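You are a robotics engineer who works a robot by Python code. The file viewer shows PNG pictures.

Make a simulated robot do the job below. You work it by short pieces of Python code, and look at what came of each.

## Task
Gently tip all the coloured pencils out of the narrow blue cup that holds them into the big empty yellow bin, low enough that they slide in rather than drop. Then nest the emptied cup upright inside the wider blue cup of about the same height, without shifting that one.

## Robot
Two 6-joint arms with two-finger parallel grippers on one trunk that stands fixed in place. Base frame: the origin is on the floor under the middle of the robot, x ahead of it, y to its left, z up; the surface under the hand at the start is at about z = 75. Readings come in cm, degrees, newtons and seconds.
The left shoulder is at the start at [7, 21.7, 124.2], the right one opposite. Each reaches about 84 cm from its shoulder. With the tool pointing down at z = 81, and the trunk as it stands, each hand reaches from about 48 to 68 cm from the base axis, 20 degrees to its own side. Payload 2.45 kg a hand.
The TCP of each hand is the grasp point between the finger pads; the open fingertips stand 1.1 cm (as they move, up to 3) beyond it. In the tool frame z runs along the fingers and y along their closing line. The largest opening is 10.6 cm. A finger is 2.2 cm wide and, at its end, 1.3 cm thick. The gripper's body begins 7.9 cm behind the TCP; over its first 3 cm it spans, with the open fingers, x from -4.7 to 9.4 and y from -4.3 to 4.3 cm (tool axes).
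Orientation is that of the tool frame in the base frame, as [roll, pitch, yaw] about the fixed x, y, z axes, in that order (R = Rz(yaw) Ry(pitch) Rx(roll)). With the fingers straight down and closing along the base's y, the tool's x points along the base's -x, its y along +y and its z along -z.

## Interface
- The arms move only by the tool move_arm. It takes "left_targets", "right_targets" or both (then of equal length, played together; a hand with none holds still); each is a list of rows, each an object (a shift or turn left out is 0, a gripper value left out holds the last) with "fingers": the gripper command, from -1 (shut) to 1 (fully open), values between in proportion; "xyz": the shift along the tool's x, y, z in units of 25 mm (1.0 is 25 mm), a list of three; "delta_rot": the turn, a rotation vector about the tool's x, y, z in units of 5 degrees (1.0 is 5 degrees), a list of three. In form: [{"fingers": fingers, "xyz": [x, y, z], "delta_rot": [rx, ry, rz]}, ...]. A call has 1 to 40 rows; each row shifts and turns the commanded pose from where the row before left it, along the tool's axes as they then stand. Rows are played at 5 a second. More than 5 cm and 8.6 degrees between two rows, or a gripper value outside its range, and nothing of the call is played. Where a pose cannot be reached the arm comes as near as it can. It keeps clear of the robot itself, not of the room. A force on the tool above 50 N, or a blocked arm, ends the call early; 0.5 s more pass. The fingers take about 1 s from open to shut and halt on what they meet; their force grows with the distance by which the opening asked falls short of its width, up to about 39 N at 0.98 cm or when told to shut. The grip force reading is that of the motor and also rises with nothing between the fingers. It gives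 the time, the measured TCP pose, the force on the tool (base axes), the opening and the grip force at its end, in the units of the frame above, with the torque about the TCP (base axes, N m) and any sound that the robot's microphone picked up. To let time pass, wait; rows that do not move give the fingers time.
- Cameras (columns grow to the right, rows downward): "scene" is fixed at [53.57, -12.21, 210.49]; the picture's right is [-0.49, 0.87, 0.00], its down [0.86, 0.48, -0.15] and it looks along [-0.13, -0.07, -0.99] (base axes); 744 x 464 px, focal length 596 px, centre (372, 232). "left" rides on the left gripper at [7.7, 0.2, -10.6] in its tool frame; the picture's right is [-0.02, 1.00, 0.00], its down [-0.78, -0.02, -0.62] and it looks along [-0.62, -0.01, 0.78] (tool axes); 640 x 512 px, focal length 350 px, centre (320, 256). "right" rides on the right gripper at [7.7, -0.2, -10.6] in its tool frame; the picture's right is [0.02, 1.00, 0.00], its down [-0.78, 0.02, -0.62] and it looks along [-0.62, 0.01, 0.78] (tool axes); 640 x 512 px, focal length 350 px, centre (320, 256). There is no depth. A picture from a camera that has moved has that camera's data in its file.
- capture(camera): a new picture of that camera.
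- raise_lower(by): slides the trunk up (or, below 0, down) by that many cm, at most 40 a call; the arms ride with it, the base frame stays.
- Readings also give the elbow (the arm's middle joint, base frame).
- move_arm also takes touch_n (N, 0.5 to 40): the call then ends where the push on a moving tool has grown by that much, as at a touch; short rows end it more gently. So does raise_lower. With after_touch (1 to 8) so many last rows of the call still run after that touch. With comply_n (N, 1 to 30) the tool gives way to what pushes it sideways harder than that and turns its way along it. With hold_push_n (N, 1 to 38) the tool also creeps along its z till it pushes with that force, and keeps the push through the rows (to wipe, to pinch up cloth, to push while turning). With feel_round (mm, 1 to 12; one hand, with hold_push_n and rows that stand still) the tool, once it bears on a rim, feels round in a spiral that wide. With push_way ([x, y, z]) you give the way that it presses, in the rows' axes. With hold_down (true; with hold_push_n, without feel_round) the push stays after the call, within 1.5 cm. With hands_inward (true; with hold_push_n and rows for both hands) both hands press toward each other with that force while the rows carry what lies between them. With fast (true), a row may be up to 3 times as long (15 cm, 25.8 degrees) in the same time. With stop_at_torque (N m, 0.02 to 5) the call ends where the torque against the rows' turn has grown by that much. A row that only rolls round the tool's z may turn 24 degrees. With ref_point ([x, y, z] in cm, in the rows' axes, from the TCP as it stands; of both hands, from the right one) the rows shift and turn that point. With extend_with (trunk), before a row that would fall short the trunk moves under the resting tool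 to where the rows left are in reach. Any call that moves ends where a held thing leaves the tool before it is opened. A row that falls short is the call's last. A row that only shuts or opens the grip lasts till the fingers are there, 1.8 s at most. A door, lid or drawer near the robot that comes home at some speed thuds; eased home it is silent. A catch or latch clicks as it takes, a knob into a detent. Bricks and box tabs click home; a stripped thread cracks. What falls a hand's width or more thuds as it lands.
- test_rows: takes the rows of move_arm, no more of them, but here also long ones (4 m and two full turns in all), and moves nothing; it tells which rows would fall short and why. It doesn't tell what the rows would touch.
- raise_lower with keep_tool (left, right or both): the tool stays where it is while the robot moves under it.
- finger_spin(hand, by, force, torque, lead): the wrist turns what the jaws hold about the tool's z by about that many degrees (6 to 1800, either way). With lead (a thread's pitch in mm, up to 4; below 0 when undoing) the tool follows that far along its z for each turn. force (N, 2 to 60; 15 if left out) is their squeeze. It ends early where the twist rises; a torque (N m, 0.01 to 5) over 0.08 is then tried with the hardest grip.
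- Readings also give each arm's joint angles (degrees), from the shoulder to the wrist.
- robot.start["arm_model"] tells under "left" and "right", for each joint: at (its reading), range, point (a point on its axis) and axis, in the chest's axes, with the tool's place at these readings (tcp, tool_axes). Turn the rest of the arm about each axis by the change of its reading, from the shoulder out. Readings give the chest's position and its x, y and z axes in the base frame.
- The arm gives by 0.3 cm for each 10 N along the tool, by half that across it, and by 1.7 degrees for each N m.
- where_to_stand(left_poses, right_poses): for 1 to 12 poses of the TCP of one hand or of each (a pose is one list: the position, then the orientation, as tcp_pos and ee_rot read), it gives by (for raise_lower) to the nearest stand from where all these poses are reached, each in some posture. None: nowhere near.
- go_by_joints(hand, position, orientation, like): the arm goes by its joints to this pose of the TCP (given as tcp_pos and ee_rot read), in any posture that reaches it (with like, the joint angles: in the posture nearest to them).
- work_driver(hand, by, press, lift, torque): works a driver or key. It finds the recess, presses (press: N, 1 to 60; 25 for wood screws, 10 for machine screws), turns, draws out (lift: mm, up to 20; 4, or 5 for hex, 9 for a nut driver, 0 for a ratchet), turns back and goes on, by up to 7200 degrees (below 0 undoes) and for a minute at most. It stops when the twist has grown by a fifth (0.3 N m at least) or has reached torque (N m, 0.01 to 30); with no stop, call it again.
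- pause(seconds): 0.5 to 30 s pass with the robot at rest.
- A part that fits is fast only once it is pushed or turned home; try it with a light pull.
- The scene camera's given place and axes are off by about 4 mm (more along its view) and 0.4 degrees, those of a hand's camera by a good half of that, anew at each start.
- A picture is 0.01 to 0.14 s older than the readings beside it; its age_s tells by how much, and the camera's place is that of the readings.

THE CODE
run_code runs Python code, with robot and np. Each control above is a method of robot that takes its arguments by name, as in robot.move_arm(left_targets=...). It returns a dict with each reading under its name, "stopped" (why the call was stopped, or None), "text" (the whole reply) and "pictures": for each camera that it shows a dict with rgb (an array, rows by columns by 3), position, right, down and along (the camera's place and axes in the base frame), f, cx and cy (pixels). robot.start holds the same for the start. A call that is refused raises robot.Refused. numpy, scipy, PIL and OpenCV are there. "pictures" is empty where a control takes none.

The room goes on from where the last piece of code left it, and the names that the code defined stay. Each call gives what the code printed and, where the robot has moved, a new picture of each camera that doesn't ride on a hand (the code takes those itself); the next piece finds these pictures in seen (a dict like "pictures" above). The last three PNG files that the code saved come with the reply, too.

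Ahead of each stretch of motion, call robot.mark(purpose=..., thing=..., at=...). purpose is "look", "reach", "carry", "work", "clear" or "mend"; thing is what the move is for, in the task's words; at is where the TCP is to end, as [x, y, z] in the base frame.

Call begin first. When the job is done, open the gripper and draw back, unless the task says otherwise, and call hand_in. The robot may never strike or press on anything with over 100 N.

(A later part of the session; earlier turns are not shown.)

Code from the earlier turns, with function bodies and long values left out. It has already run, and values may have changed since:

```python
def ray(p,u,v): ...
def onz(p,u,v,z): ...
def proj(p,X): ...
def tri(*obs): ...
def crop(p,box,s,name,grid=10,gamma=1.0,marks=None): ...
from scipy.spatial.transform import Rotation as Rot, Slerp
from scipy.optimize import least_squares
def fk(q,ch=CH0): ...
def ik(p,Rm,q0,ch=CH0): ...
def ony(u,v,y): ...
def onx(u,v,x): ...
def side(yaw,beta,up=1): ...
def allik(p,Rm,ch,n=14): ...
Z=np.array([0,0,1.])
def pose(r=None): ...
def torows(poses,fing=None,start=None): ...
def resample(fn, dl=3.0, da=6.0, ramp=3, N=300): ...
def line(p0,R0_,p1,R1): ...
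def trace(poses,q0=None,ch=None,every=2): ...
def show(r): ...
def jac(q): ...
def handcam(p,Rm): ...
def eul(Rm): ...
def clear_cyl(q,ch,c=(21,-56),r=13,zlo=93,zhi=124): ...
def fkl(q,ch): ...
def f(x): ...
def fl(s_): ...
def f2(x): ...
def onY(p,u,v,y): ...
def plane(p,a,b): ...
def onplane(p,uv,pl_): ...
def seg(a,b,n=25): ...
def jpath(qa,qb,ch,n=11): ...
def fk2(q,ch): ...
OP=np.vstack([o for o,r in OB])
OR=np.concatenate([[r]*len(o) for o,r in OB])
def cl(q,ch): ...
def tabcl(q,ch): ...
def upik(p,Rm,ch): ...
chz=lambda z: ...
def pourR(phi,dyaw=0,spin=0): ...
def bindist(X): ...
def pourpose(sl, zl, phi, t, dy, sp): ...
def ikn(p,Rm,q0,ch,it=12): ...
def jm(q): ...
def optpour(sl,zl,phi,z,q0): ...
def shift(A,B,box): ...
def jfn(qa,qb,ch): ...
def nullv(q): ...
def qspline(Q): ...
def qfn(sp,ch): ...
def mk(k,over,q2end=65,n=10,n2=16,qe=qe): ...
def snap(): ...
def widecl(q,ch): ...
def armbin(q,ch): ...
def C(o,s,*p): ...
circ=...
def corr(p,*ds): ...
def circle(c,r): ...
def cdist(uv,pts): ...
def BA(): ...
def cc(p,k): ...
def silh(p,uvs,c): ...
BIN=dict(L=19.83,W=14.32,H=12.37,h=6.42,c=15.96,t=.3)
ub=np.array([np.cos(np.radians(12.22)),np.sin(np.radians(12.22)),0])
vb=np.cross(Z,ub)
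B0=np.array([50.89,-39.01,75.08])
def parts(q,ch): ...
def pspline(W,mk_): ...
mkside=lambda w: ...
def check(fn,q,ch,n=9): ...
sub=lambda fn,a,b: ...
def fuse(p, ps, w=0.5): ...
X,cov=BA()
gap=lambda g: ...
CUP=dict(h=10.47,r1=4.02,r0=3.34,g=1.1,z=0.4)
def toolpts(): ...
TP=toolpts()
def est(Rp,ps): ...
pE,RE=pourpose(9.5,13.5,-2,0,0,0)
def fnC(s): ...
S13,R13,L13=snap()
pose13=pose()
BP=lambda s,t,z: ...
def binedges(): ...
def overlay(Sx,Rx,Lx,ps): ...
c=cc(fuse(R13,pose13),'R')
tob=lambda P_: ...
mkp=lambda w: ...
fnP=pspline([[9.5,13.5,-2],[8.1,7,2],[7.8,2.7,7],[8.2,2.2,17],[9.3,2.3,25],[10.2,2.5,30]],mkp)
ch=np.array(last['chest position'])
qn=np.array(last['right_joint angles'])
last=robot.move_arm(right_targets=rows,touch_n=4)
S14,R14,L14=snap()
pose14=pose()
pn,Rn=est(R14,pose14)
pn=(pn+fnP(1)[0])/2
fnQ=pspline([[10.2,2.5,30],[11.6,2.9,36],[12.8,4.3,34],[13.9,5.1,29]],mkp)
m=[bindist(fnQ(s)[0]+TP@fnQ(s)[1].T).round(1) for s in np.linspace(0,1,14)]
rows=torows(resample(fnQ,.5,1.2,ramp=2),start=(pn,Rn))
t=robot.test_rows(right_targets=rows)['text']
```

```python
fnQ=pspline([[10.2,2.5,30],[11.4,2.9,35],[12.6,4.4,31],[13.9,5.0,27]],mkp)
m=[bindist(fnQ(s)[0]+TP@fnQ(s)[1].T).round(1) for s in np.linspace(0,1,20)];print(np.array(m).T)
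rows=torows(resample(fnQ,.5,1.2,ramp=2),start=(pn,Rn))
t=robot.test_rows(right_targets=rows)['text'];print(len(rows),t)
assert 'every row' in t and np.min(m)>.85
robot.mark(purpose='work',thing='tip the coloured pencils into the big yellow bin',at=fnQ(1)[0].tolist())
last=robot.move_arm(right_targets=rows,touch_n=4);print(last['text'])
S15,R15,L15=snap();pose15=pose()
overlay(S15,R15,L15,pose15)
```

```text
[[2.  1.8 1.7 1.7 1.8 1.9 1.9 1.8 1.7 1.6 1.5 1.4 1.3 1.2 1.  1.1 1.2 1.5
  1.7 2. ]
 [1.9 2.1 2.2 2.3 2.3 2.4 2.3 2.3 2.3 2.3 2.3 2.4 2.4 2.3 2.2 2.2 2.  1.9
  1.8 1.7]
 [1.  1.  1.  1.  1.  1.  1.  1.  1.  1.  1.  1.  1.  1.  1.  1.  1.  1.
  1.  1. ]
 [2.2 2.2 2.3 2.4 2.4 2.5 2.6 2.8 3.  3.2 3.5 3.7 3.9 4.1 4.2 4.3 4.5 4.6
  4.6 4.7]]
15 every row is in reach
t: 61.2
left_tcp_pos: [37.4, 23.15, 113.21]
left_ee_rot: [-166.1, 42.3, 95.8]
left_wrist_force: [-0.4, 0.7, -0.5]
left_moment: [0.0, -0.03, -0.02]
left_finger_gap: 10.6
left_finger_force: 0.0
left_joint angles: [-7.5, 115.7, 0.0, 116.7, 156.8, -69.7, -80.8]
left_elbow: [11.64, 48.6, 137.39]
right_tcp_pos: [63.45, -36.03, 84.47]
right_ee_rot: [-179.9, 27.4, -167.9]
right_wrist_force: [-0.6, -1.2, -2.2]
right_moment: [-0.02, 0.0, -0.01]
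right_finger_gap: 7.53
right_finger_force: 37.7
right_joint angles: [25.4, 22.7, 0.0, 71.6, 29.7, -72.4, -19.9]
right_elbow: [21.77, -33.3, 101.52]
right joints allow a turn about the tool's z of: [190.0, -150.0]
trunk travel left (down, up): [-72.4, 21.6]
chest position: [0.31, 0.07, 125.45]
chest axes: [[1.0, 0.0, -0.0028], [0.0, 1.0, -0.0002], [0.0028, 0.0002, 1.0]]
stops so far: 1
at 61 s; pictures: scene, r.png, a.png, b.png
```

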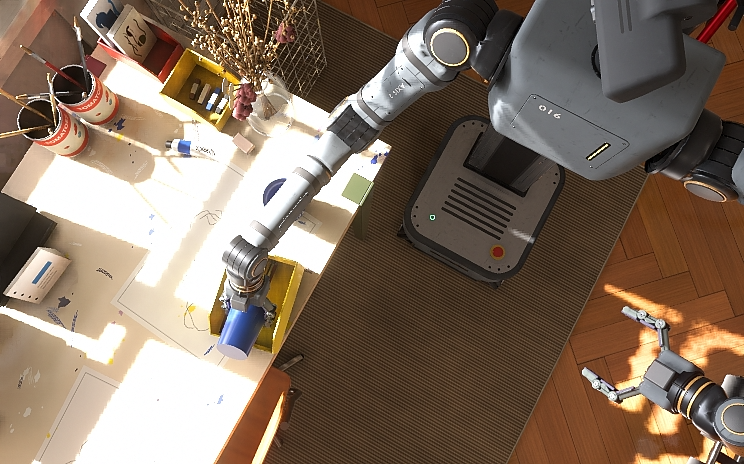

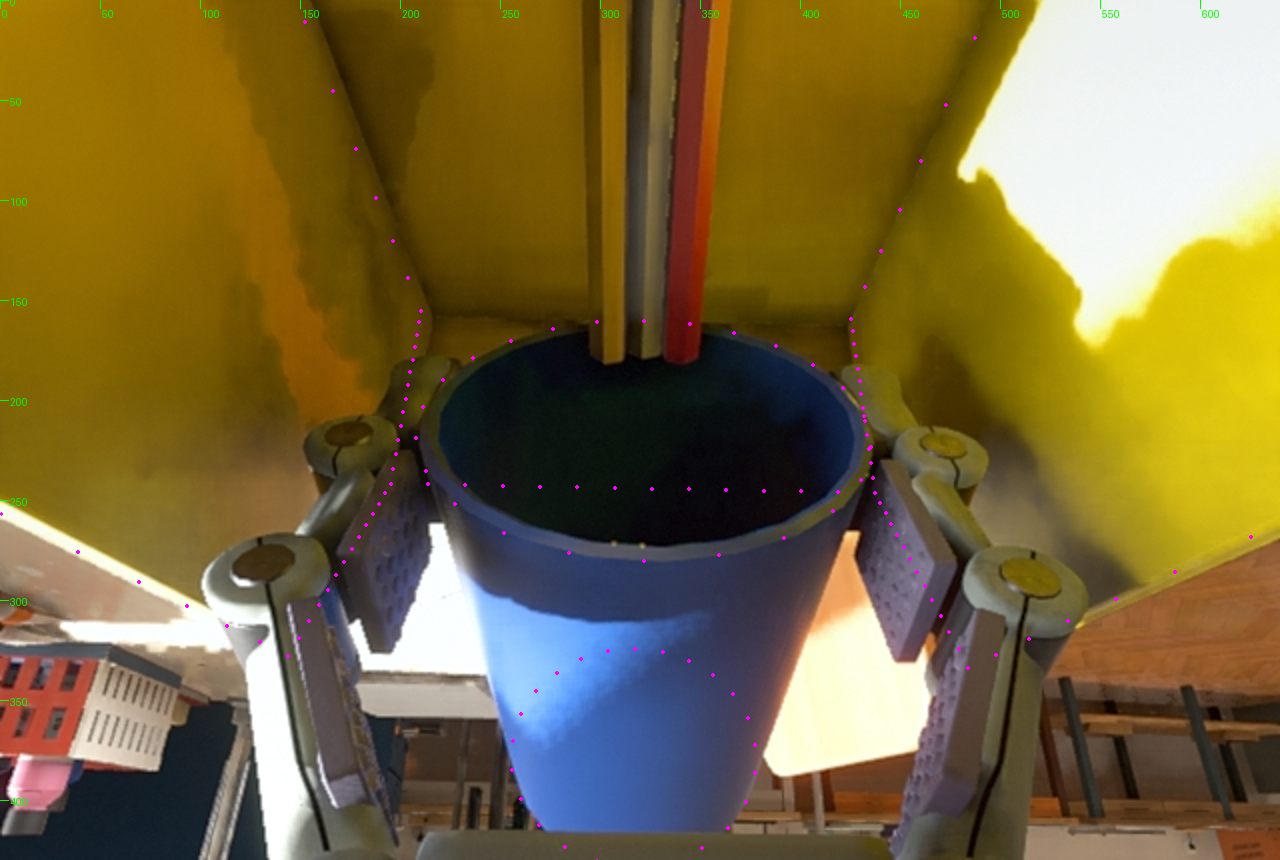

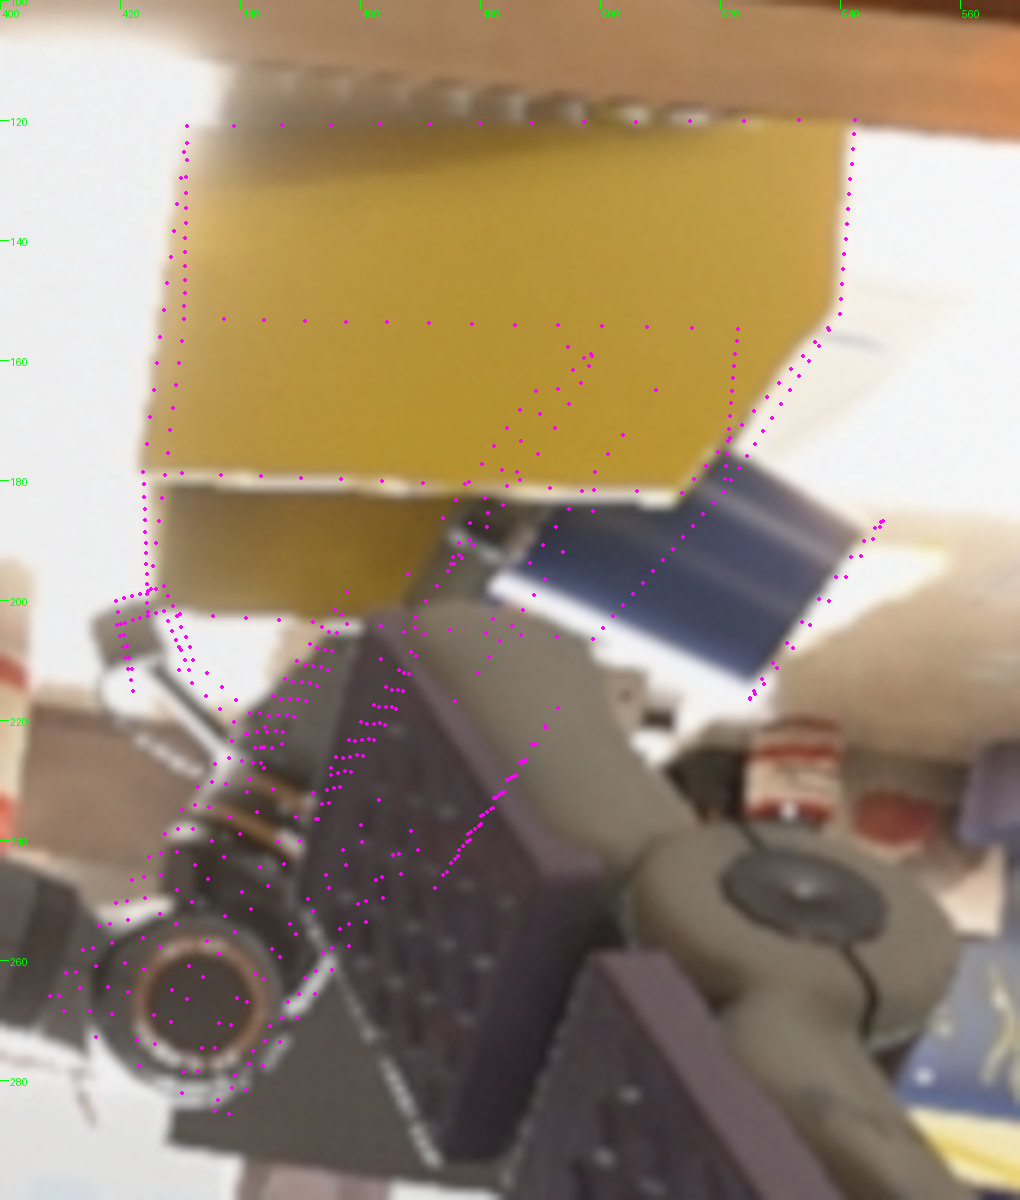

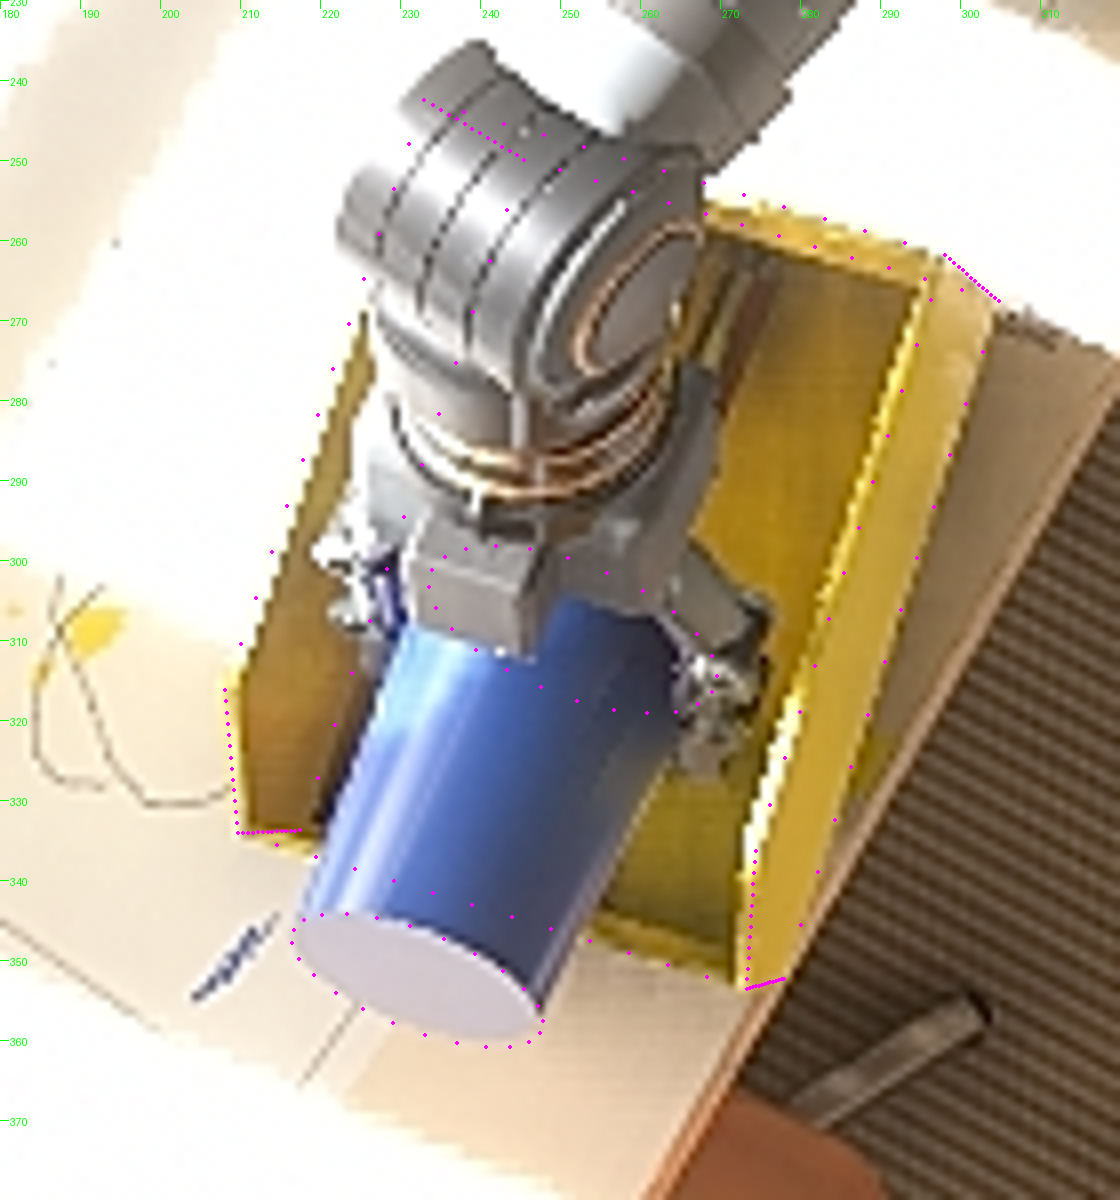

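```python
pn,Rn=est(R15,pose15);print(tob(pn),tob(fnQ(1)[0]))
pn=(pn+fnQ(1)[0])/2
fnR=pspline([[13.9,5.0,27],[15.1,5.1,28],[15.9,5.7,28.5]],mkp)
m=[bindist(fnR(s)[0]+TP@fnR(s)[1].T).round(1) for s in np.linspace(0,1,10)];print(np.array(m).T)
rows=torows(resample(fnR,.4,1.2,ramp=1),start=(pn,Rn))
assert np.min(m)>.85
robot.mark(purpose='work',thing='tip the coloured pencils into the big yellow bin',at=fnR(1)[0].tolist())
last=robot.move_arm(right_targets=rows);print(last['text'])
S16,R16,L16=snap();pose16=pose()
overlay(S16,R16,L16,pose16)
crop(R16,(0,0,640,430),2,'r.png',grid=50,gamma=.55)
```

```text
[12.9   0.18  9.48] [12.87  0.1   9.44]
[[2.  2.  2.1 2.2 2.2 2.3 2.4 2.6 2.8 3. ]
 [1.7 1.5 1.5 1.4 1.3 1.2 1.2 1.2 1.2 1.4]
 [1.  1.  1.  1.  1.  1.  1.  1.  1.  1. ]
 [4.7 4.7 4.7 4.7 4.8 4.8 4.9 5.  5.2 5.4]]
t: 62.9
left_tcp_pos: [37.42, 23.14, 113.2]
left_ee_rot: [-166.1, 42.3, 95.8]
left_wrist_force: [0.2, 0.0, 0.6]
left_moment: [-0.03, -0.03, 0.02]
left_finger_gap: 10.6
left_finger_force: 0.1
left_joint angles: [-7.5, 115.7, 0.0, 116.7, 156.8, -69.7, -80.7]
left_elbow: [11.64, 48.6, 137.39]
right_tcp_pos: [65.26, -35.8, 84.98]
right_ee_rot: [-179.9, 28.4, -167.4]
right_wrist_force: [0.0, 0.3, -0.5]
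right_moment: [-0.04, 0.03, 0.02]
right_finger_gap: 7.53
right_finger_force: 37.6
right_joint angles: [29.0, 21.4, 0.0, 67.7, 28.9, -71.2, -21.6]
right_elbow: [23.04, -32.63, 102.32]
right joints allow a turn about the tool's z of: [190.0, -150.0]
trunk travel left (down, up): [-72.4, 21.6]
chest position: [0.48, 0.19, 125.49]
chest axes: [[1.0, 0.0, -0.003], [0.0, 1.0, -0.0001], [0.003, 0.0001, 1.0]]
stops so far: 1
at 63 s; pictures: scene, a.png, b.png, r.png
```

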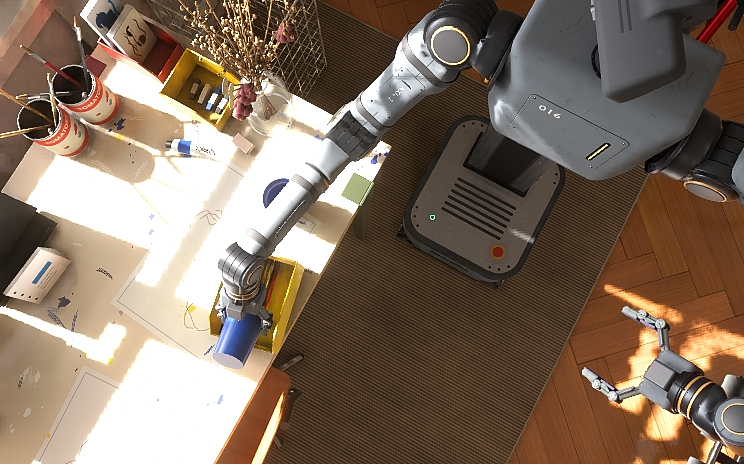

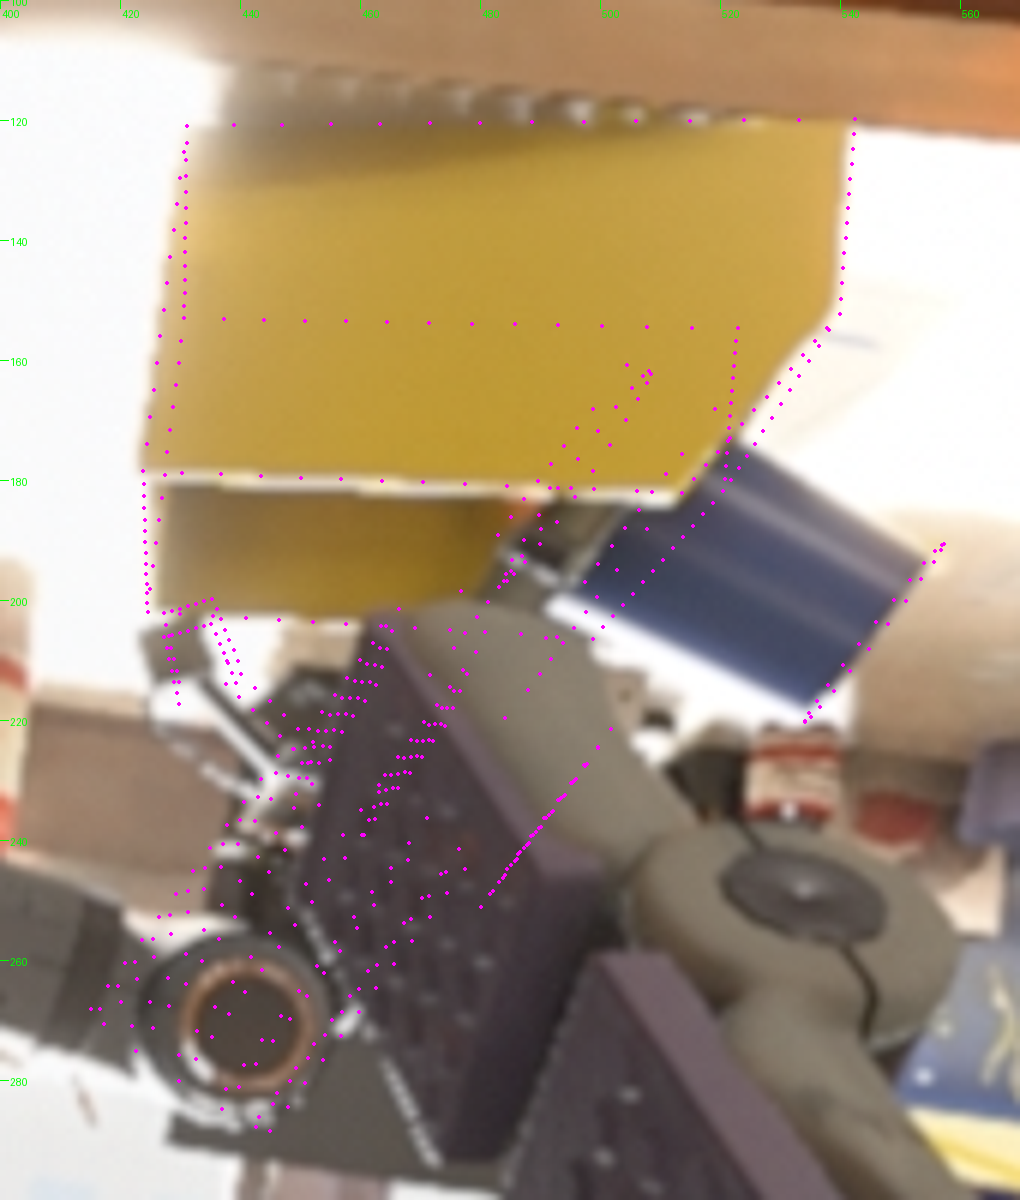

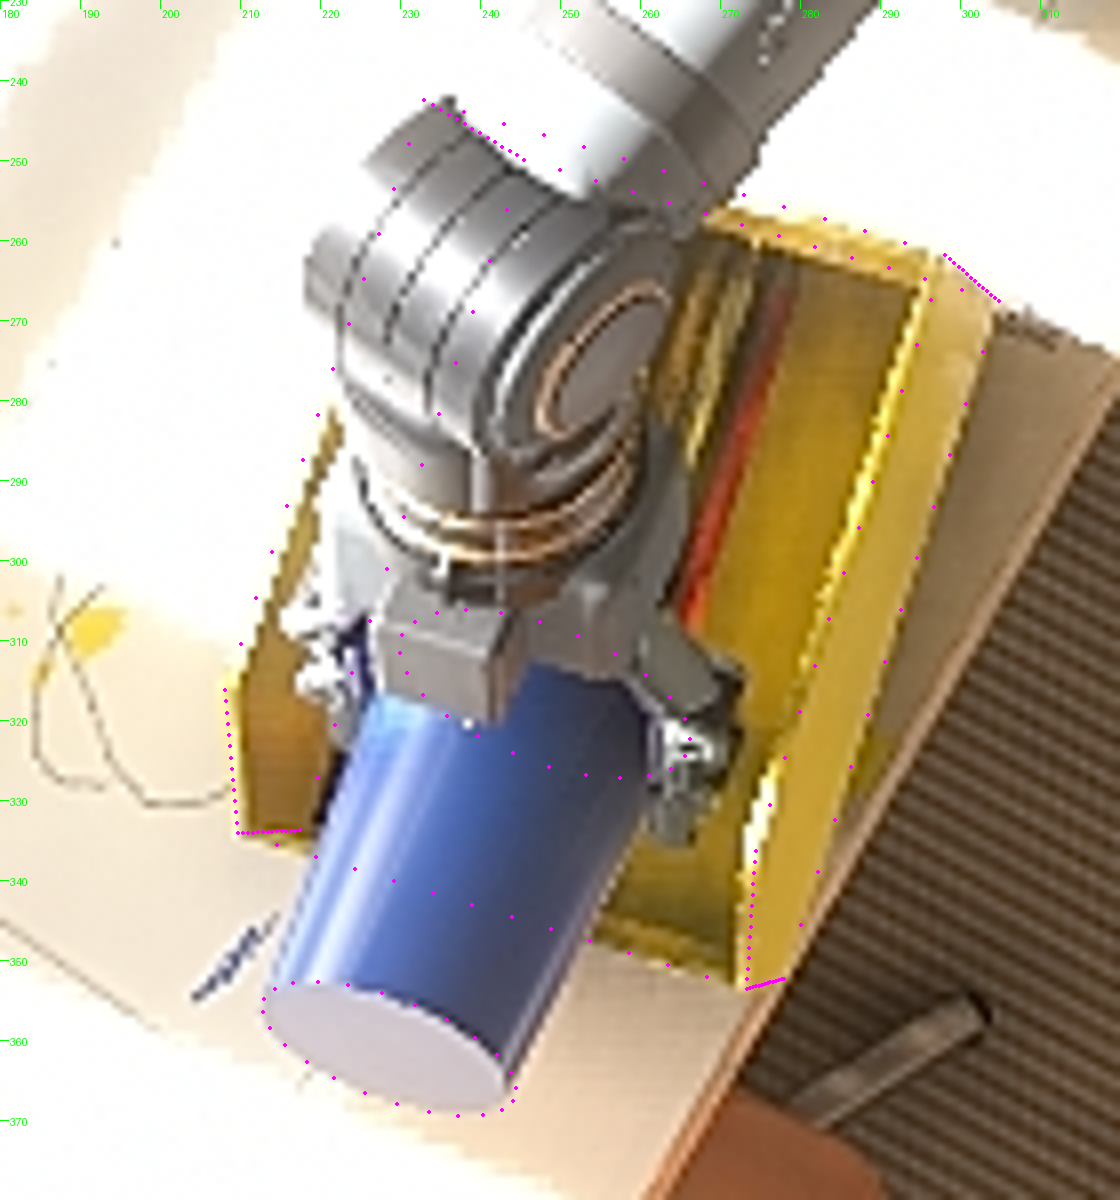

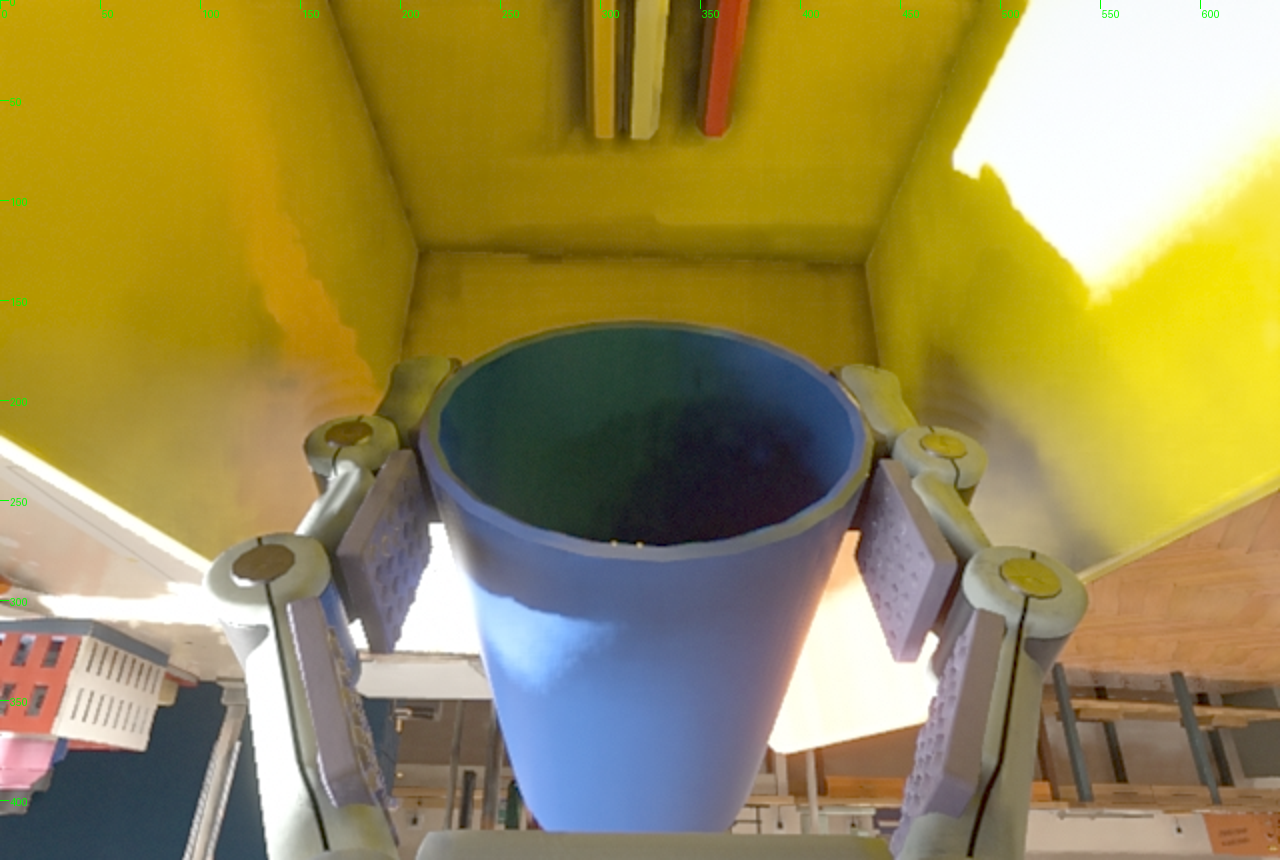

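```python
ch=np.array(last['chest position']);qn=np.array(last['right_joint angles'])
pn,Rn=est(R16,pose16);pn=(pn+fnR(1)[0])/2
WC=dict(c=X['w'][:2].copy(),r=4.52,z=84.25)
RN=side(-65,0);pN=np.array([*WC['c'],84.25+1.5+9.37])-RN[:,2]*CUP['z']
p1,R1_=mkp([14.5,11.5,25]);p2,R2_=mkp([12.5,15.5,18])
slr=Slerp([0,1],Rot.from_matrix([R2_,RN]))
def mkN(w):
    k=w[3]
    return np.array(w[:3]),(pourR(18-k*100) if k<0 else slr(min(k,1)).as_matrix())
fnN=pspline([[*pn,-.105],[*p1,-.07],[*p2,0],[51.5,-39.5,98,.52],[41.5,-41.5,97,.92],[*pN,1]],mkN)
check(fnN,qn,ch,12)
def wided(Xp):
    dh=np.maximum(np.linalg.norm(Xp[:,:2]-WC['c'],axis=1)-WC['r'],0);return np.hypot(dh,np.maximum(Xp[:,2]-WC['z'],0)).min()
for s in np.linspace(0,1,22):
    p,Rm=fnN(s);W=p+TP@Rm.T;print(round(np.degrees(np.arccos(np.clip(Rm[2,0],-1,1)))),bindist(W),round(wided(W),1),round((np.linalg.norm(W[:,None]-OP[None],axis=2)-OR).min(),1))
rowsN=torows(resample(fnN,2.2,6.5,ramp=3),start=(pn,Rn))
print(len(rowsN),robot.test_rows(right_targets=rowsN+[{'xyz':[-1.4,0,0]}]*3)['text'])
```

```text
[ 65.3 -35.8  85.1] [ 28.  22.   0.  68.  29. -71. -21.] 0.0 flw [14.0, 13.2, 22.8, 25.2] wide 10.5 bin 5.0 tab 14.9
[ 64.4 -36.   90.2] [ 30.  24.   0.  75.  29. -82. -18.] 0.0 flw [13.1, 12.6, 22.5, 23.4] wide 14.0 bin 9.3 tab 20.1
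[ 62.8 -36.3  95.1] [ 36.  24.   0.  77.  27. -97. -16.] 0.0 flw [12.8, 13.0, 23.9, 22.7] wide 17.6 bin 14.3 tab 24.8
[ 60.8 -36.9  96.3] [  37.   21.    0.   81.   15. -105.  -25.] 0.0 flw [13.9, 14.8, 25.5, 22.1] wide 17.9 bin 15.3 tab 24.5
[ 58.4 -37.5  97.1] [  35.   17.    0.   85.    1. -111.  -38.] 0.0 flw [15.5, 16.8, 25.9, 21.1] wide 16.1 bin 15.6 tab 23.7
[ 55.9 -38.3  97.7] [  32.   13.    0.   91.  -16. -114.  -53.] 0.0 flw [17.6, 19.2, 25.2, 20.5] wide 12.9 bin 15.2 tab 22.1
[ 53.3 -39.   97.9] [  26.    8.    0.   97.  -33. -112.  -68.] 0.0 flw [20.3, 21.7, 24.4, 20.2] wide 10.2 bin 14.2 tab 20.4
[ 50.7 -39.7  98. ] [  18.    4.    0.  103.  -48. -106.  -81.] 0.0 flw [22.1, 24.3, 23.1, 18.5] wide 8.7 bin 12.7 tab 18.5
[ 48.2 -40.3  97.9] [  9.  -0.   0. 108. -60. -96. -90.] 0.0 flw [23.1, 26.3, 21.4, 15.0] wide 8.7 bin 11.2 tab 17.1
[ 45.5 -40.8  97.6] [ -1.  -2.   0. 113. -70. -85. -96.] 0.0 flw [23.8, 27.3, 19.4, 11.7] wide 9.2 bin 10.3 tab 17.1
[ 42.4 -41.3  97.2] [-13.  -2.   0. 117. -78. -74. -98.] 0.0 flw [24.1, 27.0, 17.4, 8.6] wide 9.8 bin 10.7 tab 17.3
[ 38.6 -41.9  95.1] [-26.   2.   0. 117. -88. -66. -92.] 0.0 flw [23.9, 26.1, 15.7, 6.3] wide 8.1 bin 12.6 tab 15.2
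119 [2.92 1.33 0.96 5.35] 10.8 23.5
118 [5.46 3.75 0.98 7.99] 12.5 23.1
116 [ 8.27  6.23  1.59 10.56] 14.6 23.1
112 [11.72  9.09  3.57 13.39] 17.5 22.7
108 [12.1  11.15  5.4  15.28] 19.9 22.5
104 [10.85 11.92  5.78 15.93] 20.2 22.2
99 [ 9.56 12.37  6.17 16.5 ] 18.8 21.7
94 [ 8.33 12.33  6.47 17.01] 17.3 21.2
88 [ 7.32 12.16  6.55 17.5 ] 15.8 20.8
82 [ 6.69 12.26  5.99 17.12] 14.4 20.6
75 [ 6.48 12.69  5.33 16.38] 13.1 20.5
68 [ 5.84 13.43  4.67 15.62] 12.1 20.3
62 [ 5.67 14.38  4.16 14.9 ] 11.5 20.1
55 [ 4.3  15.43  3.75 14.23] 10.5 19.4
48 [ 2.41 16.53  3.42 13.63] 9.7 17.7
41 [ 1.03 17.7   3.25 13.1 ] 8.9 16.0
35 [ 1.05 19.02  3.65 12.65] 6.8 14.4
28 [ 1.48 20.55  3.95 12.29] 4.7 12.9
21 [ 2.25 22.33  4.64 12.02] 3.3 11.4
14 [ 3.91 24.33  6.24 11.85] 3.0 9.9
7 [ 6.31 26.55  8.47 11.6 ] 2.7 8.5
0 [ 9.02 29.   10.13 10.37] 1.5 7.4
29 every row is in reach
at 63 s; pictures: scene
```

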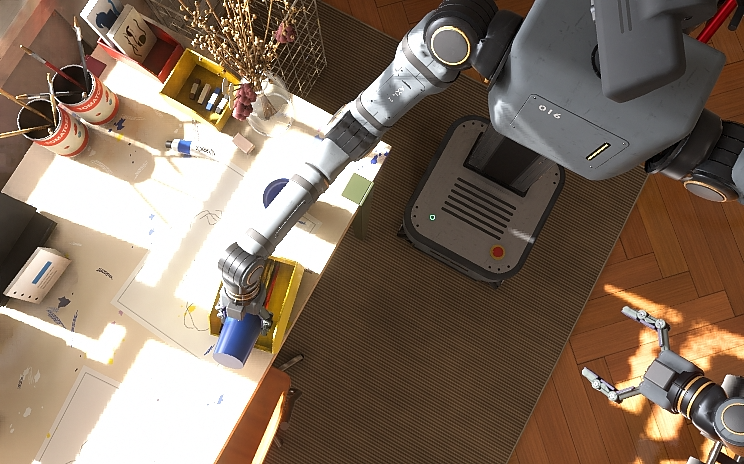

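```python
p2,_=mkp([12.2,14.5,18])
fnN=pspline([[*pn,-.105],[*p1,-.07],[*p2,0],[54.5,-38.5,96.8,.3],[47.5,-40.2,99.5,.62],[41.2,-41.5,98,.92],[*pN,1]],mkN)
check(fnN,qn,ch,12)
m=np.array([np.r_[bindist(fnN(s)[0]+TP@fnN(s)[1].T),wided(fnN(s)[0]+TP@fnN(s)[1].T)] for s in np.linspace(0,1,40)]);print(m.min(0),m[8:36].min(0))
rowsN=torows(resample(fnN,2.2,6.5,ramp=3),start=(pn,Rn))
t=robot.test_rows(right_targets=rowsN+[{'xyz':[-1.4,0,0]}]*3)['text'];print(len(rowsN),t)
assert 'every row' in t and m[8:36].min()>2.3 and m.min()>.9
robot.mark(purpose='carry',thing='emptied narrow blue cup into the wider blue cup',at=pN.tolist())
last=robot.move_arm(right_targets=rowsN);print(last['text'])
S17,R17,L17=snap();pose17=pose()
def ov2(Sx,Rx,Lx,ps):
    p,Rm=est(Rx,ps);W=p+np.vstack([TP[:24],TP[336:360]])@Rm.T;wc=circle((*WC['c'],WC['z']),WC['r'])[::4]
    c=cc(fuse(Rx,ps),'R');crop(Rx,(150,140,490,430),4,'r.png',grid=20,marks=[proj(c,wc),proj(c,W)],gamma=.7)
    c=cc(Lx,'L');crop(Lx,(320,115,410,250),9,'a.png',marks=[proj(c,wc),proj(c,W)],gamma=.8)
    c=cc(Sx,'S');crop(Sx,(235,145,335,240),11,'b.png',marks=[proj(c,wc),proj(c,W)],gamma=.7)
ov2(S17,R17,L17,pose17)
```

```text
[ 65.3 -35.8  85.1] [ 28.  22.   0.  68.  29. -71. -21.] 0.0 flw [14.0, 13.2, 22.8, 25.2] wide 10.5 bin 5.0 tab 14.9
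[ 64.4 -36.   90.1] [ 30.  24.   0.  75.  29. -82. -18.] 0.0 flw [13.1, 12.6, 22.5, 23.4] wide 14.0 bin 9.3 tab 20.1
[ 62.2 -36.5  94.3] [ 35.  24.   0.  78.  26. -97. -17.] 0.0 flw [12.8, 13.0, 23.7, 22.2] wide 17.2 bin 13.6 tab 24.4
[ 59.3 -37.2  95.6] [  34.   21.    0.   84.   14. -106.  -27.] 0.0 flw [13.8, 14.4, 24.7, 21.1] wide 17.3 bin 14.5 tab 23.7
[ 56.2 -38.   96.3] [  31.   18.    0.   91.   -0. -113.  -40.] 0.0 flw [15.3, 16.2, 24.3, 19.6] wide 13.6 bin 14.6 tab 22.3
[ 53.5 -38.8  97.2] [  27.   14.    0.   97.  -17. -115.  -54.] 0.2 flw [17.6, 18.6, 23.5, 18.9] wide 10.7 bin 14.4 tab 20.7
[ 51.  -39.4  98.4] [  22.    9.    0.  103.  -34. -114.  -70.] 0.0 flw [20.4, 21.3, 22.8, 18.7] wide 9.5 bin 14.5 tab 19.4
[ 48.7 -39.9  99.3] [  16.    4.    0.  108.  -49. -107.  -84.] 0.0 flw [21.9, 24.1, 21.9, 16.5] wide 9.7 bin 14.0 tab 18.0
[ 46.4 -40.4  99.5] [  7.   0.   0. 113. -61. -97. -94.] 0.0 flw [23.0, 26.2, 20.4, 13.2] wide 10.3 bin 13.0 tab 16.9
[ 44.2 -40.9  99.1] [ -3.  -2.   0. 117. -70. -85. -99.] 0.0 flw [23.9, 27.2, 18.8, 10.4] wide 10.7 bin 12.0 tab 17.3
[ 41.8 -41.4  98.2] [-14.  -2.   0. 119. -78. -74. -99.] 0.0 flw [24.1, 26.9, 17.0, 7.8] wide 11.0 bin 11.9 tab 17.7
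[ 38.6 -41.9  95.1] [-26.   2.   0. 117. -88. -66. -92.] 0.0 flw [23.9, 26.1, 15.7, 6.3] wide 8.1 bin 12.6 tab 15.2
[2.79 1.33 0.96 5.35 1.5 ] [ 2.79 10.96  4.53 13.03  4.16]
29 every row is in reach
t: 69.2
left_tcp_pos: [37.26, 23.27, 113.08]
left_ee_rot: [-166.1, 42.3, 95.8]
left_wrist_force: [-0.4, 0.0, -1.1]
left_moment: [0.01, -0.03, -0.01]
left_finger_gap: 10.6
left_finger_force: 0.0
left_joint angles: [-7.9, 116.2, 0.0, 116.5, 157.3, -69.6, -81.2]
left_elbow: [11.64, 48.51, 137.55]
right_tcp_pos: [38.62, -41.71, 95.29]
right_ee_rot: [152.6, -89.9, -37.8]
right_wrist_force: [0.1, -0.8, -0.8]
right_moment: [-0.02, -0.01, 0.01]
right_finger_gap: 7.53
right_finger_force: 38.1
right_joint angles: [-25.0, 1.2, 0.0, 116.7, -87.9, -65.9, -92.0]
right_elbow: [-2.85, -22.46, 97.02]
right joints allow a turn about the tool's z of: [260.0, -80.0]
trunk travel left (down, up): [-72.4, 21.6]
chest position: [0.28, -0.01, 125.53]
chest axes: [[1.0, 0.0, -0.0016], [0.0, 1.0, -0.0005], [0.0016, 0.0005, 1.0]]
stops so far: 1
at 69 s; pictures: scene, r.png, a.png, b.png
```

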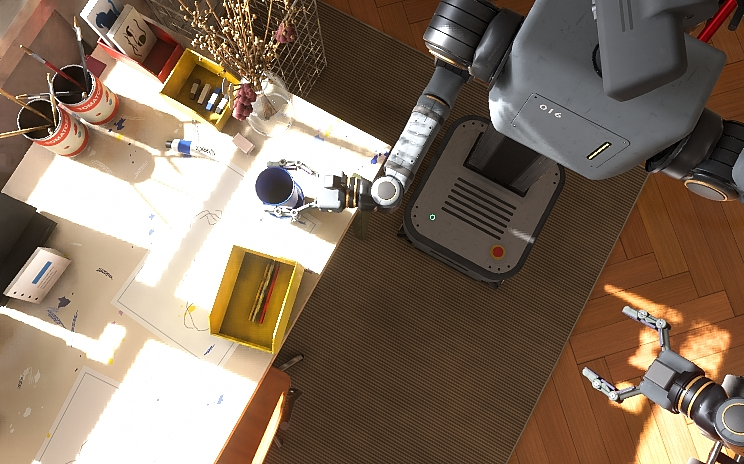

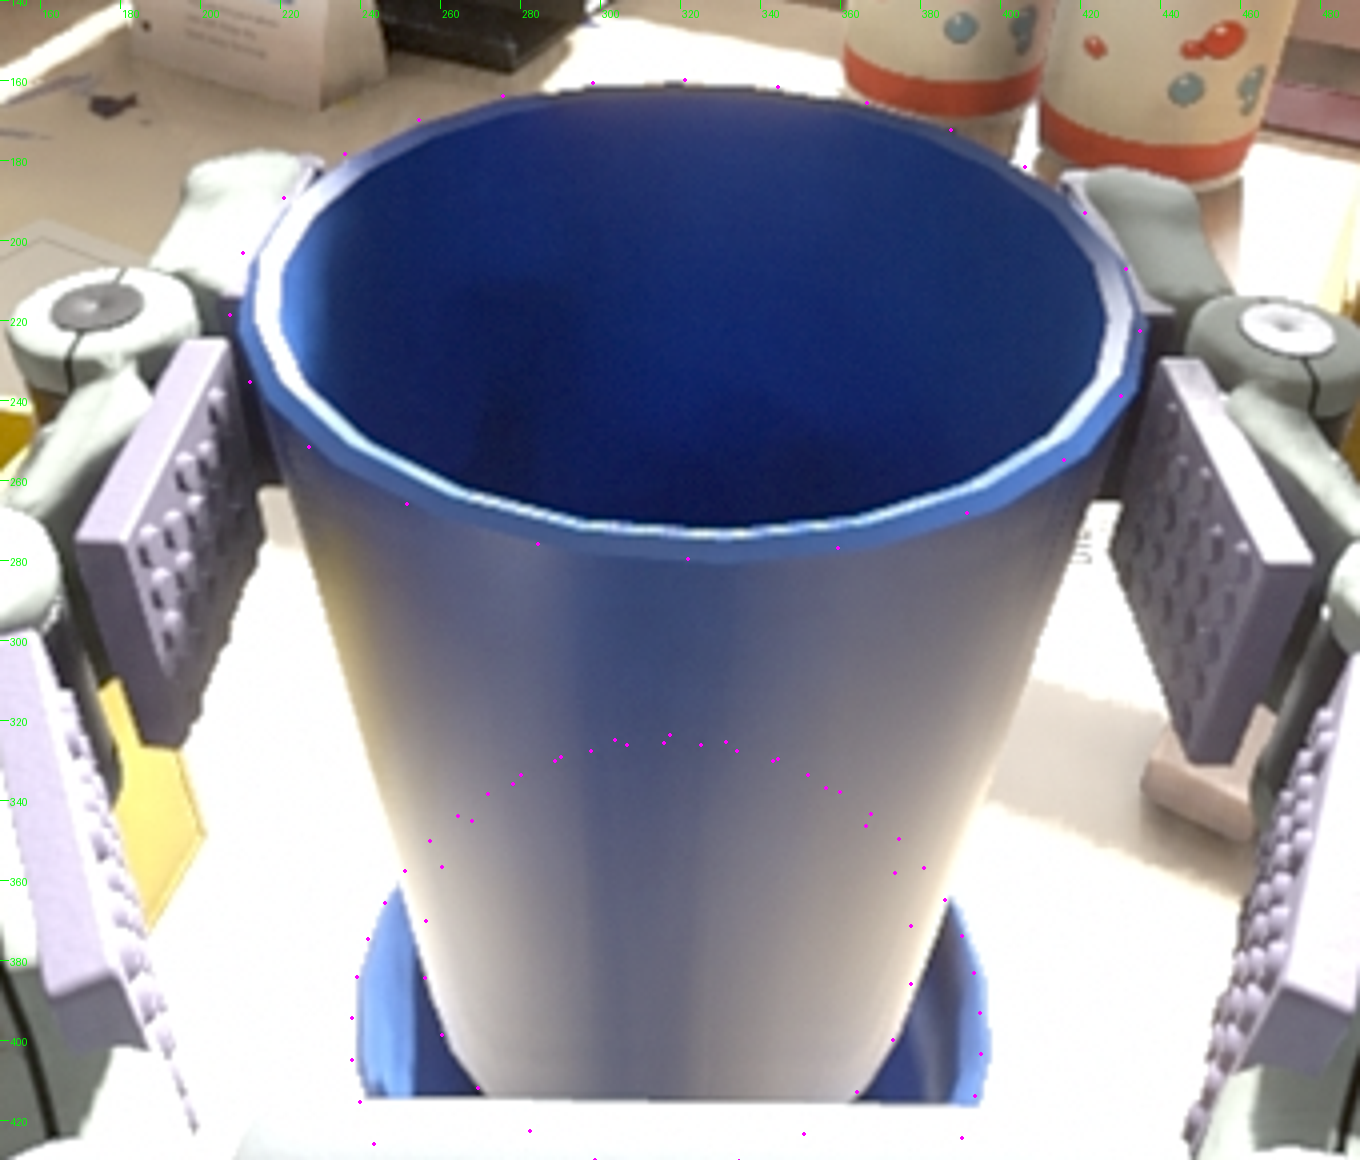

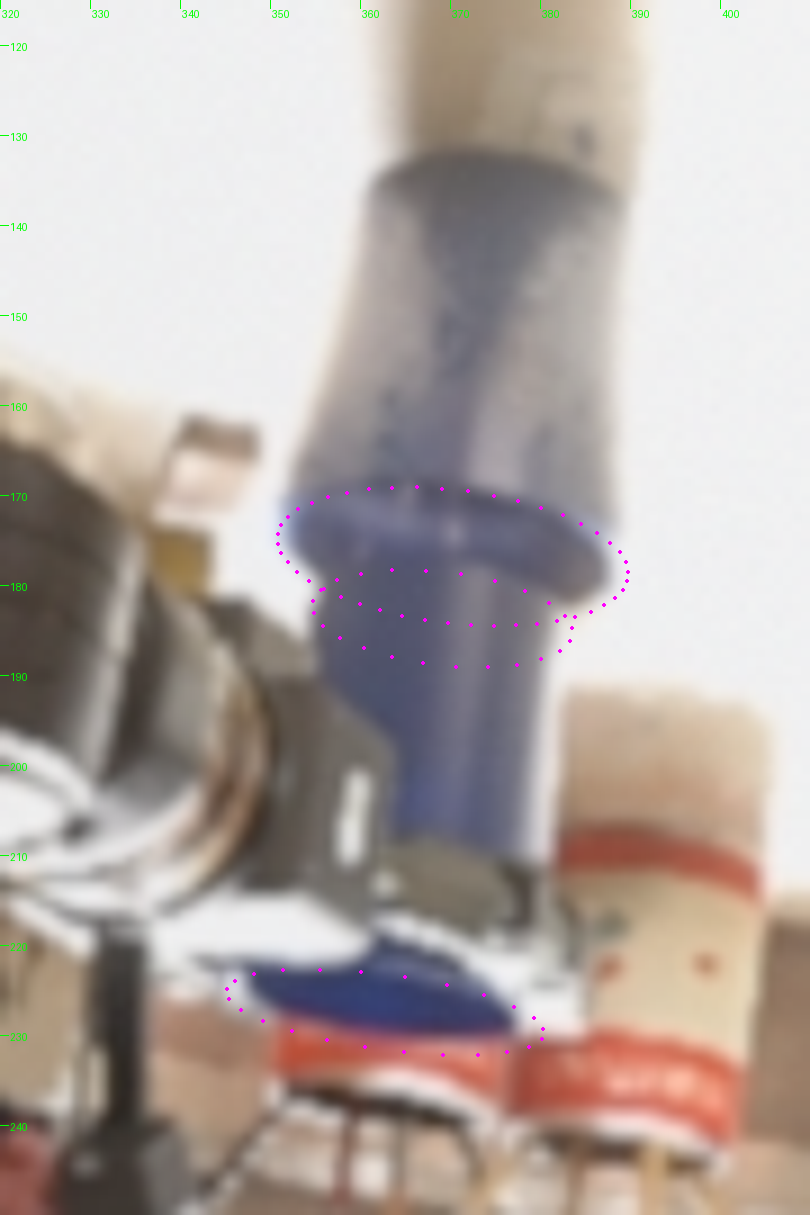

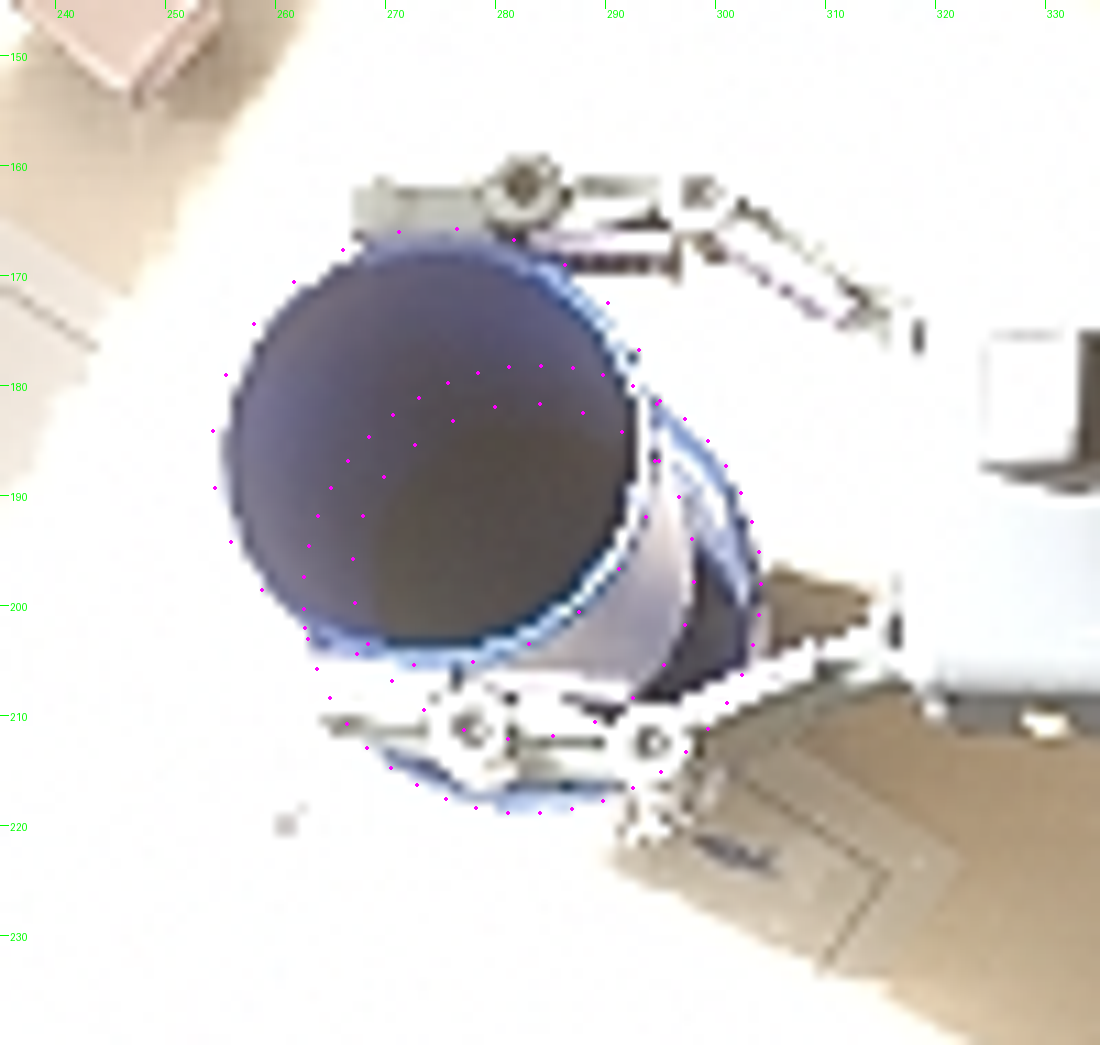

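```python
pn,Rn=est(R17,pose17);print(pn,pN,pose17[0])
c=cc(fuse(R17,pose17),'R');cs=cc(S17,'S')
def fitc(cam,pts,z,r,c0):
    s=least_squares(lambda x:cdist(proj(cam,circle((x[0],x[1],z),r if r else x[2])),pts),[*c0,4.] if not r else c0)
    return s.x,np.abs(s.fun).max().round(1)
wp=C((150,140),4,(399,886),(372,935),(357,1005),(359,1060),(367,1095),(952,898),(977,950),(991,1030),(987,1075),(980,1103))
print('wide hand',fitc(c,wp,84.25,4.52,WC['c']),fitc(c,wp,84.25,None,WC['c']))
npts=C((150,140),4,(237,322),(300,190),(480,105),(700,84),(900,112),(1075,195),(1146,335),(1090,448),(920,535),(715,562),(500,533),(310,440))
print('narrow rim hand',fitc(c,npts,pn[2]+1.1,None,WC['c']))
print('narrow bottom hand',fitc(c,C((150,140),4,(445,1045),(465,1075),(485,1094),(850,1100),(875,1072),(895,1040)),pn[2]-9.37,3.34,WC['c']))
print('wide scene',fitc(cs,circ['wrim']['S'],84.25,None,WC['c']))
print('narrow rim scene',fitc(cs,C((235,145),11,(221,450),(290,295),(440,234),(600,305),(661,450),(600,605),(440,668),(285,605)),pn[2]+1.1,None,WC['c']))
print('narrow bottom scene',fitc(cs,C((235,145),11,(686,520),(694,580),(682,635),(660,668),(635,693)),pn[2]-9.37,3.34,WC['c']))
print('model axis',pn+Rn@[0,0,.4],'wide',WC['c'])
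```

```text
[ 38.63 -41.82  95.3 ] [ 38.64 -41.89  95.12] [ 38.62 -41.71  95.29]
wide hand (array([ 38.73, -42.32]), np.float64(1.0)) (array([ 38.75, -42.36,   4.55]), np.float64(0.4))
narrow rim hand (array([ 38.73, -42.19,   4.01]), np.float64(0.8))
narrow bottom hand (array([ 38.78, -42.16]), np.float64(0.5))
wide scene (array([ 38.74, -42.25,   4.52]), np.float64(0.2))
narrow rim scene (array([ 38.84, -42.05,   3.96]), np.float64(0.4))
narrow bottom scene (array([ 38.79, -42.19]), np.float64(0.2))
model axis [ 38.8  -42.18  95.3 ] wide [ 38.81 -42.25]
at 69 s; pictures: none, as the robot has not moved
```

```python
zs=list(np.arange(94.8,88.2,-.5))+list(np.arange(88.05,85.84,-.13))
poses=[(np.array([pn[0]-.05*min(1,(i+1)/3),pn[1]-.14*min(1,(i+1)/3),z]),Rn) for i,z in enumerate(zs)]
rows=torows(poses,start=(pn,Rn));print(len(rows),zs[-1])
robot.mark(purpose='carry',thing='emptied narrow blue cup into the wider blue cup',at=[float(poses[-1][0][0]),float(poses[-1][0][1]),86.4])
last=robot.move_arm(right_targets=rows,touch_n=2);print(last['text'])
S18,R18,L18=snap();pose18=pose();print(est(R18,pose18)[0])
ov2(S18,R18,L18,pose18)
```

```text
31 85.97000000000007
t: 75.8
left_tcp_pos: [37.26, 23.28, 113.08]
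left_ee_rot: [-166.1, 42.3, 95.7]
left_wrist_force: [0.3, -0.5, 0.4]
left_moment: [-0.04, 0.02, 0.02]
left_finger_gap: 10.6
left_finger_force: 0.1
left_joint angles: [-7.9, 116.1, 0.0, 116.5, 157.2, -69.6, -81.2]
left_elbow: [11.64, 48.51, 137.55]
right_tcp_pos: [38.63, -41.69, 85.82]
right_ee_rot: [147.5, -89.9, -32.9]
right_wrist_force: [0.0, -0.3, -1.2]
right_moment: [0.0, -0.01, -0.03]
right_finger_gap: 7.53
right_finger_force: 38.4
right_joint angles: [-21.5, 0.9, 0.0, 97.3, -95.3, -66.2, -74.5]
right_elbow: [-1.2, -22.1, 96.45]
right joints allow a turn about the tool's z of: [240.0, -90.0]
trunk travel left (down, up): [-72.4, 21.6]
chest position: [0.28, -0.0, 125.53]
chest axes: [[1.0, 0.0, -0.0017], [0.0, 1.0, -0.0007], [0.0017, 0.0007, 1.0]]
stops so far: 1
[ 38.57 -41.83  85.89]
at 76 s; pictures: scene, r.png, a.png, b.png
```

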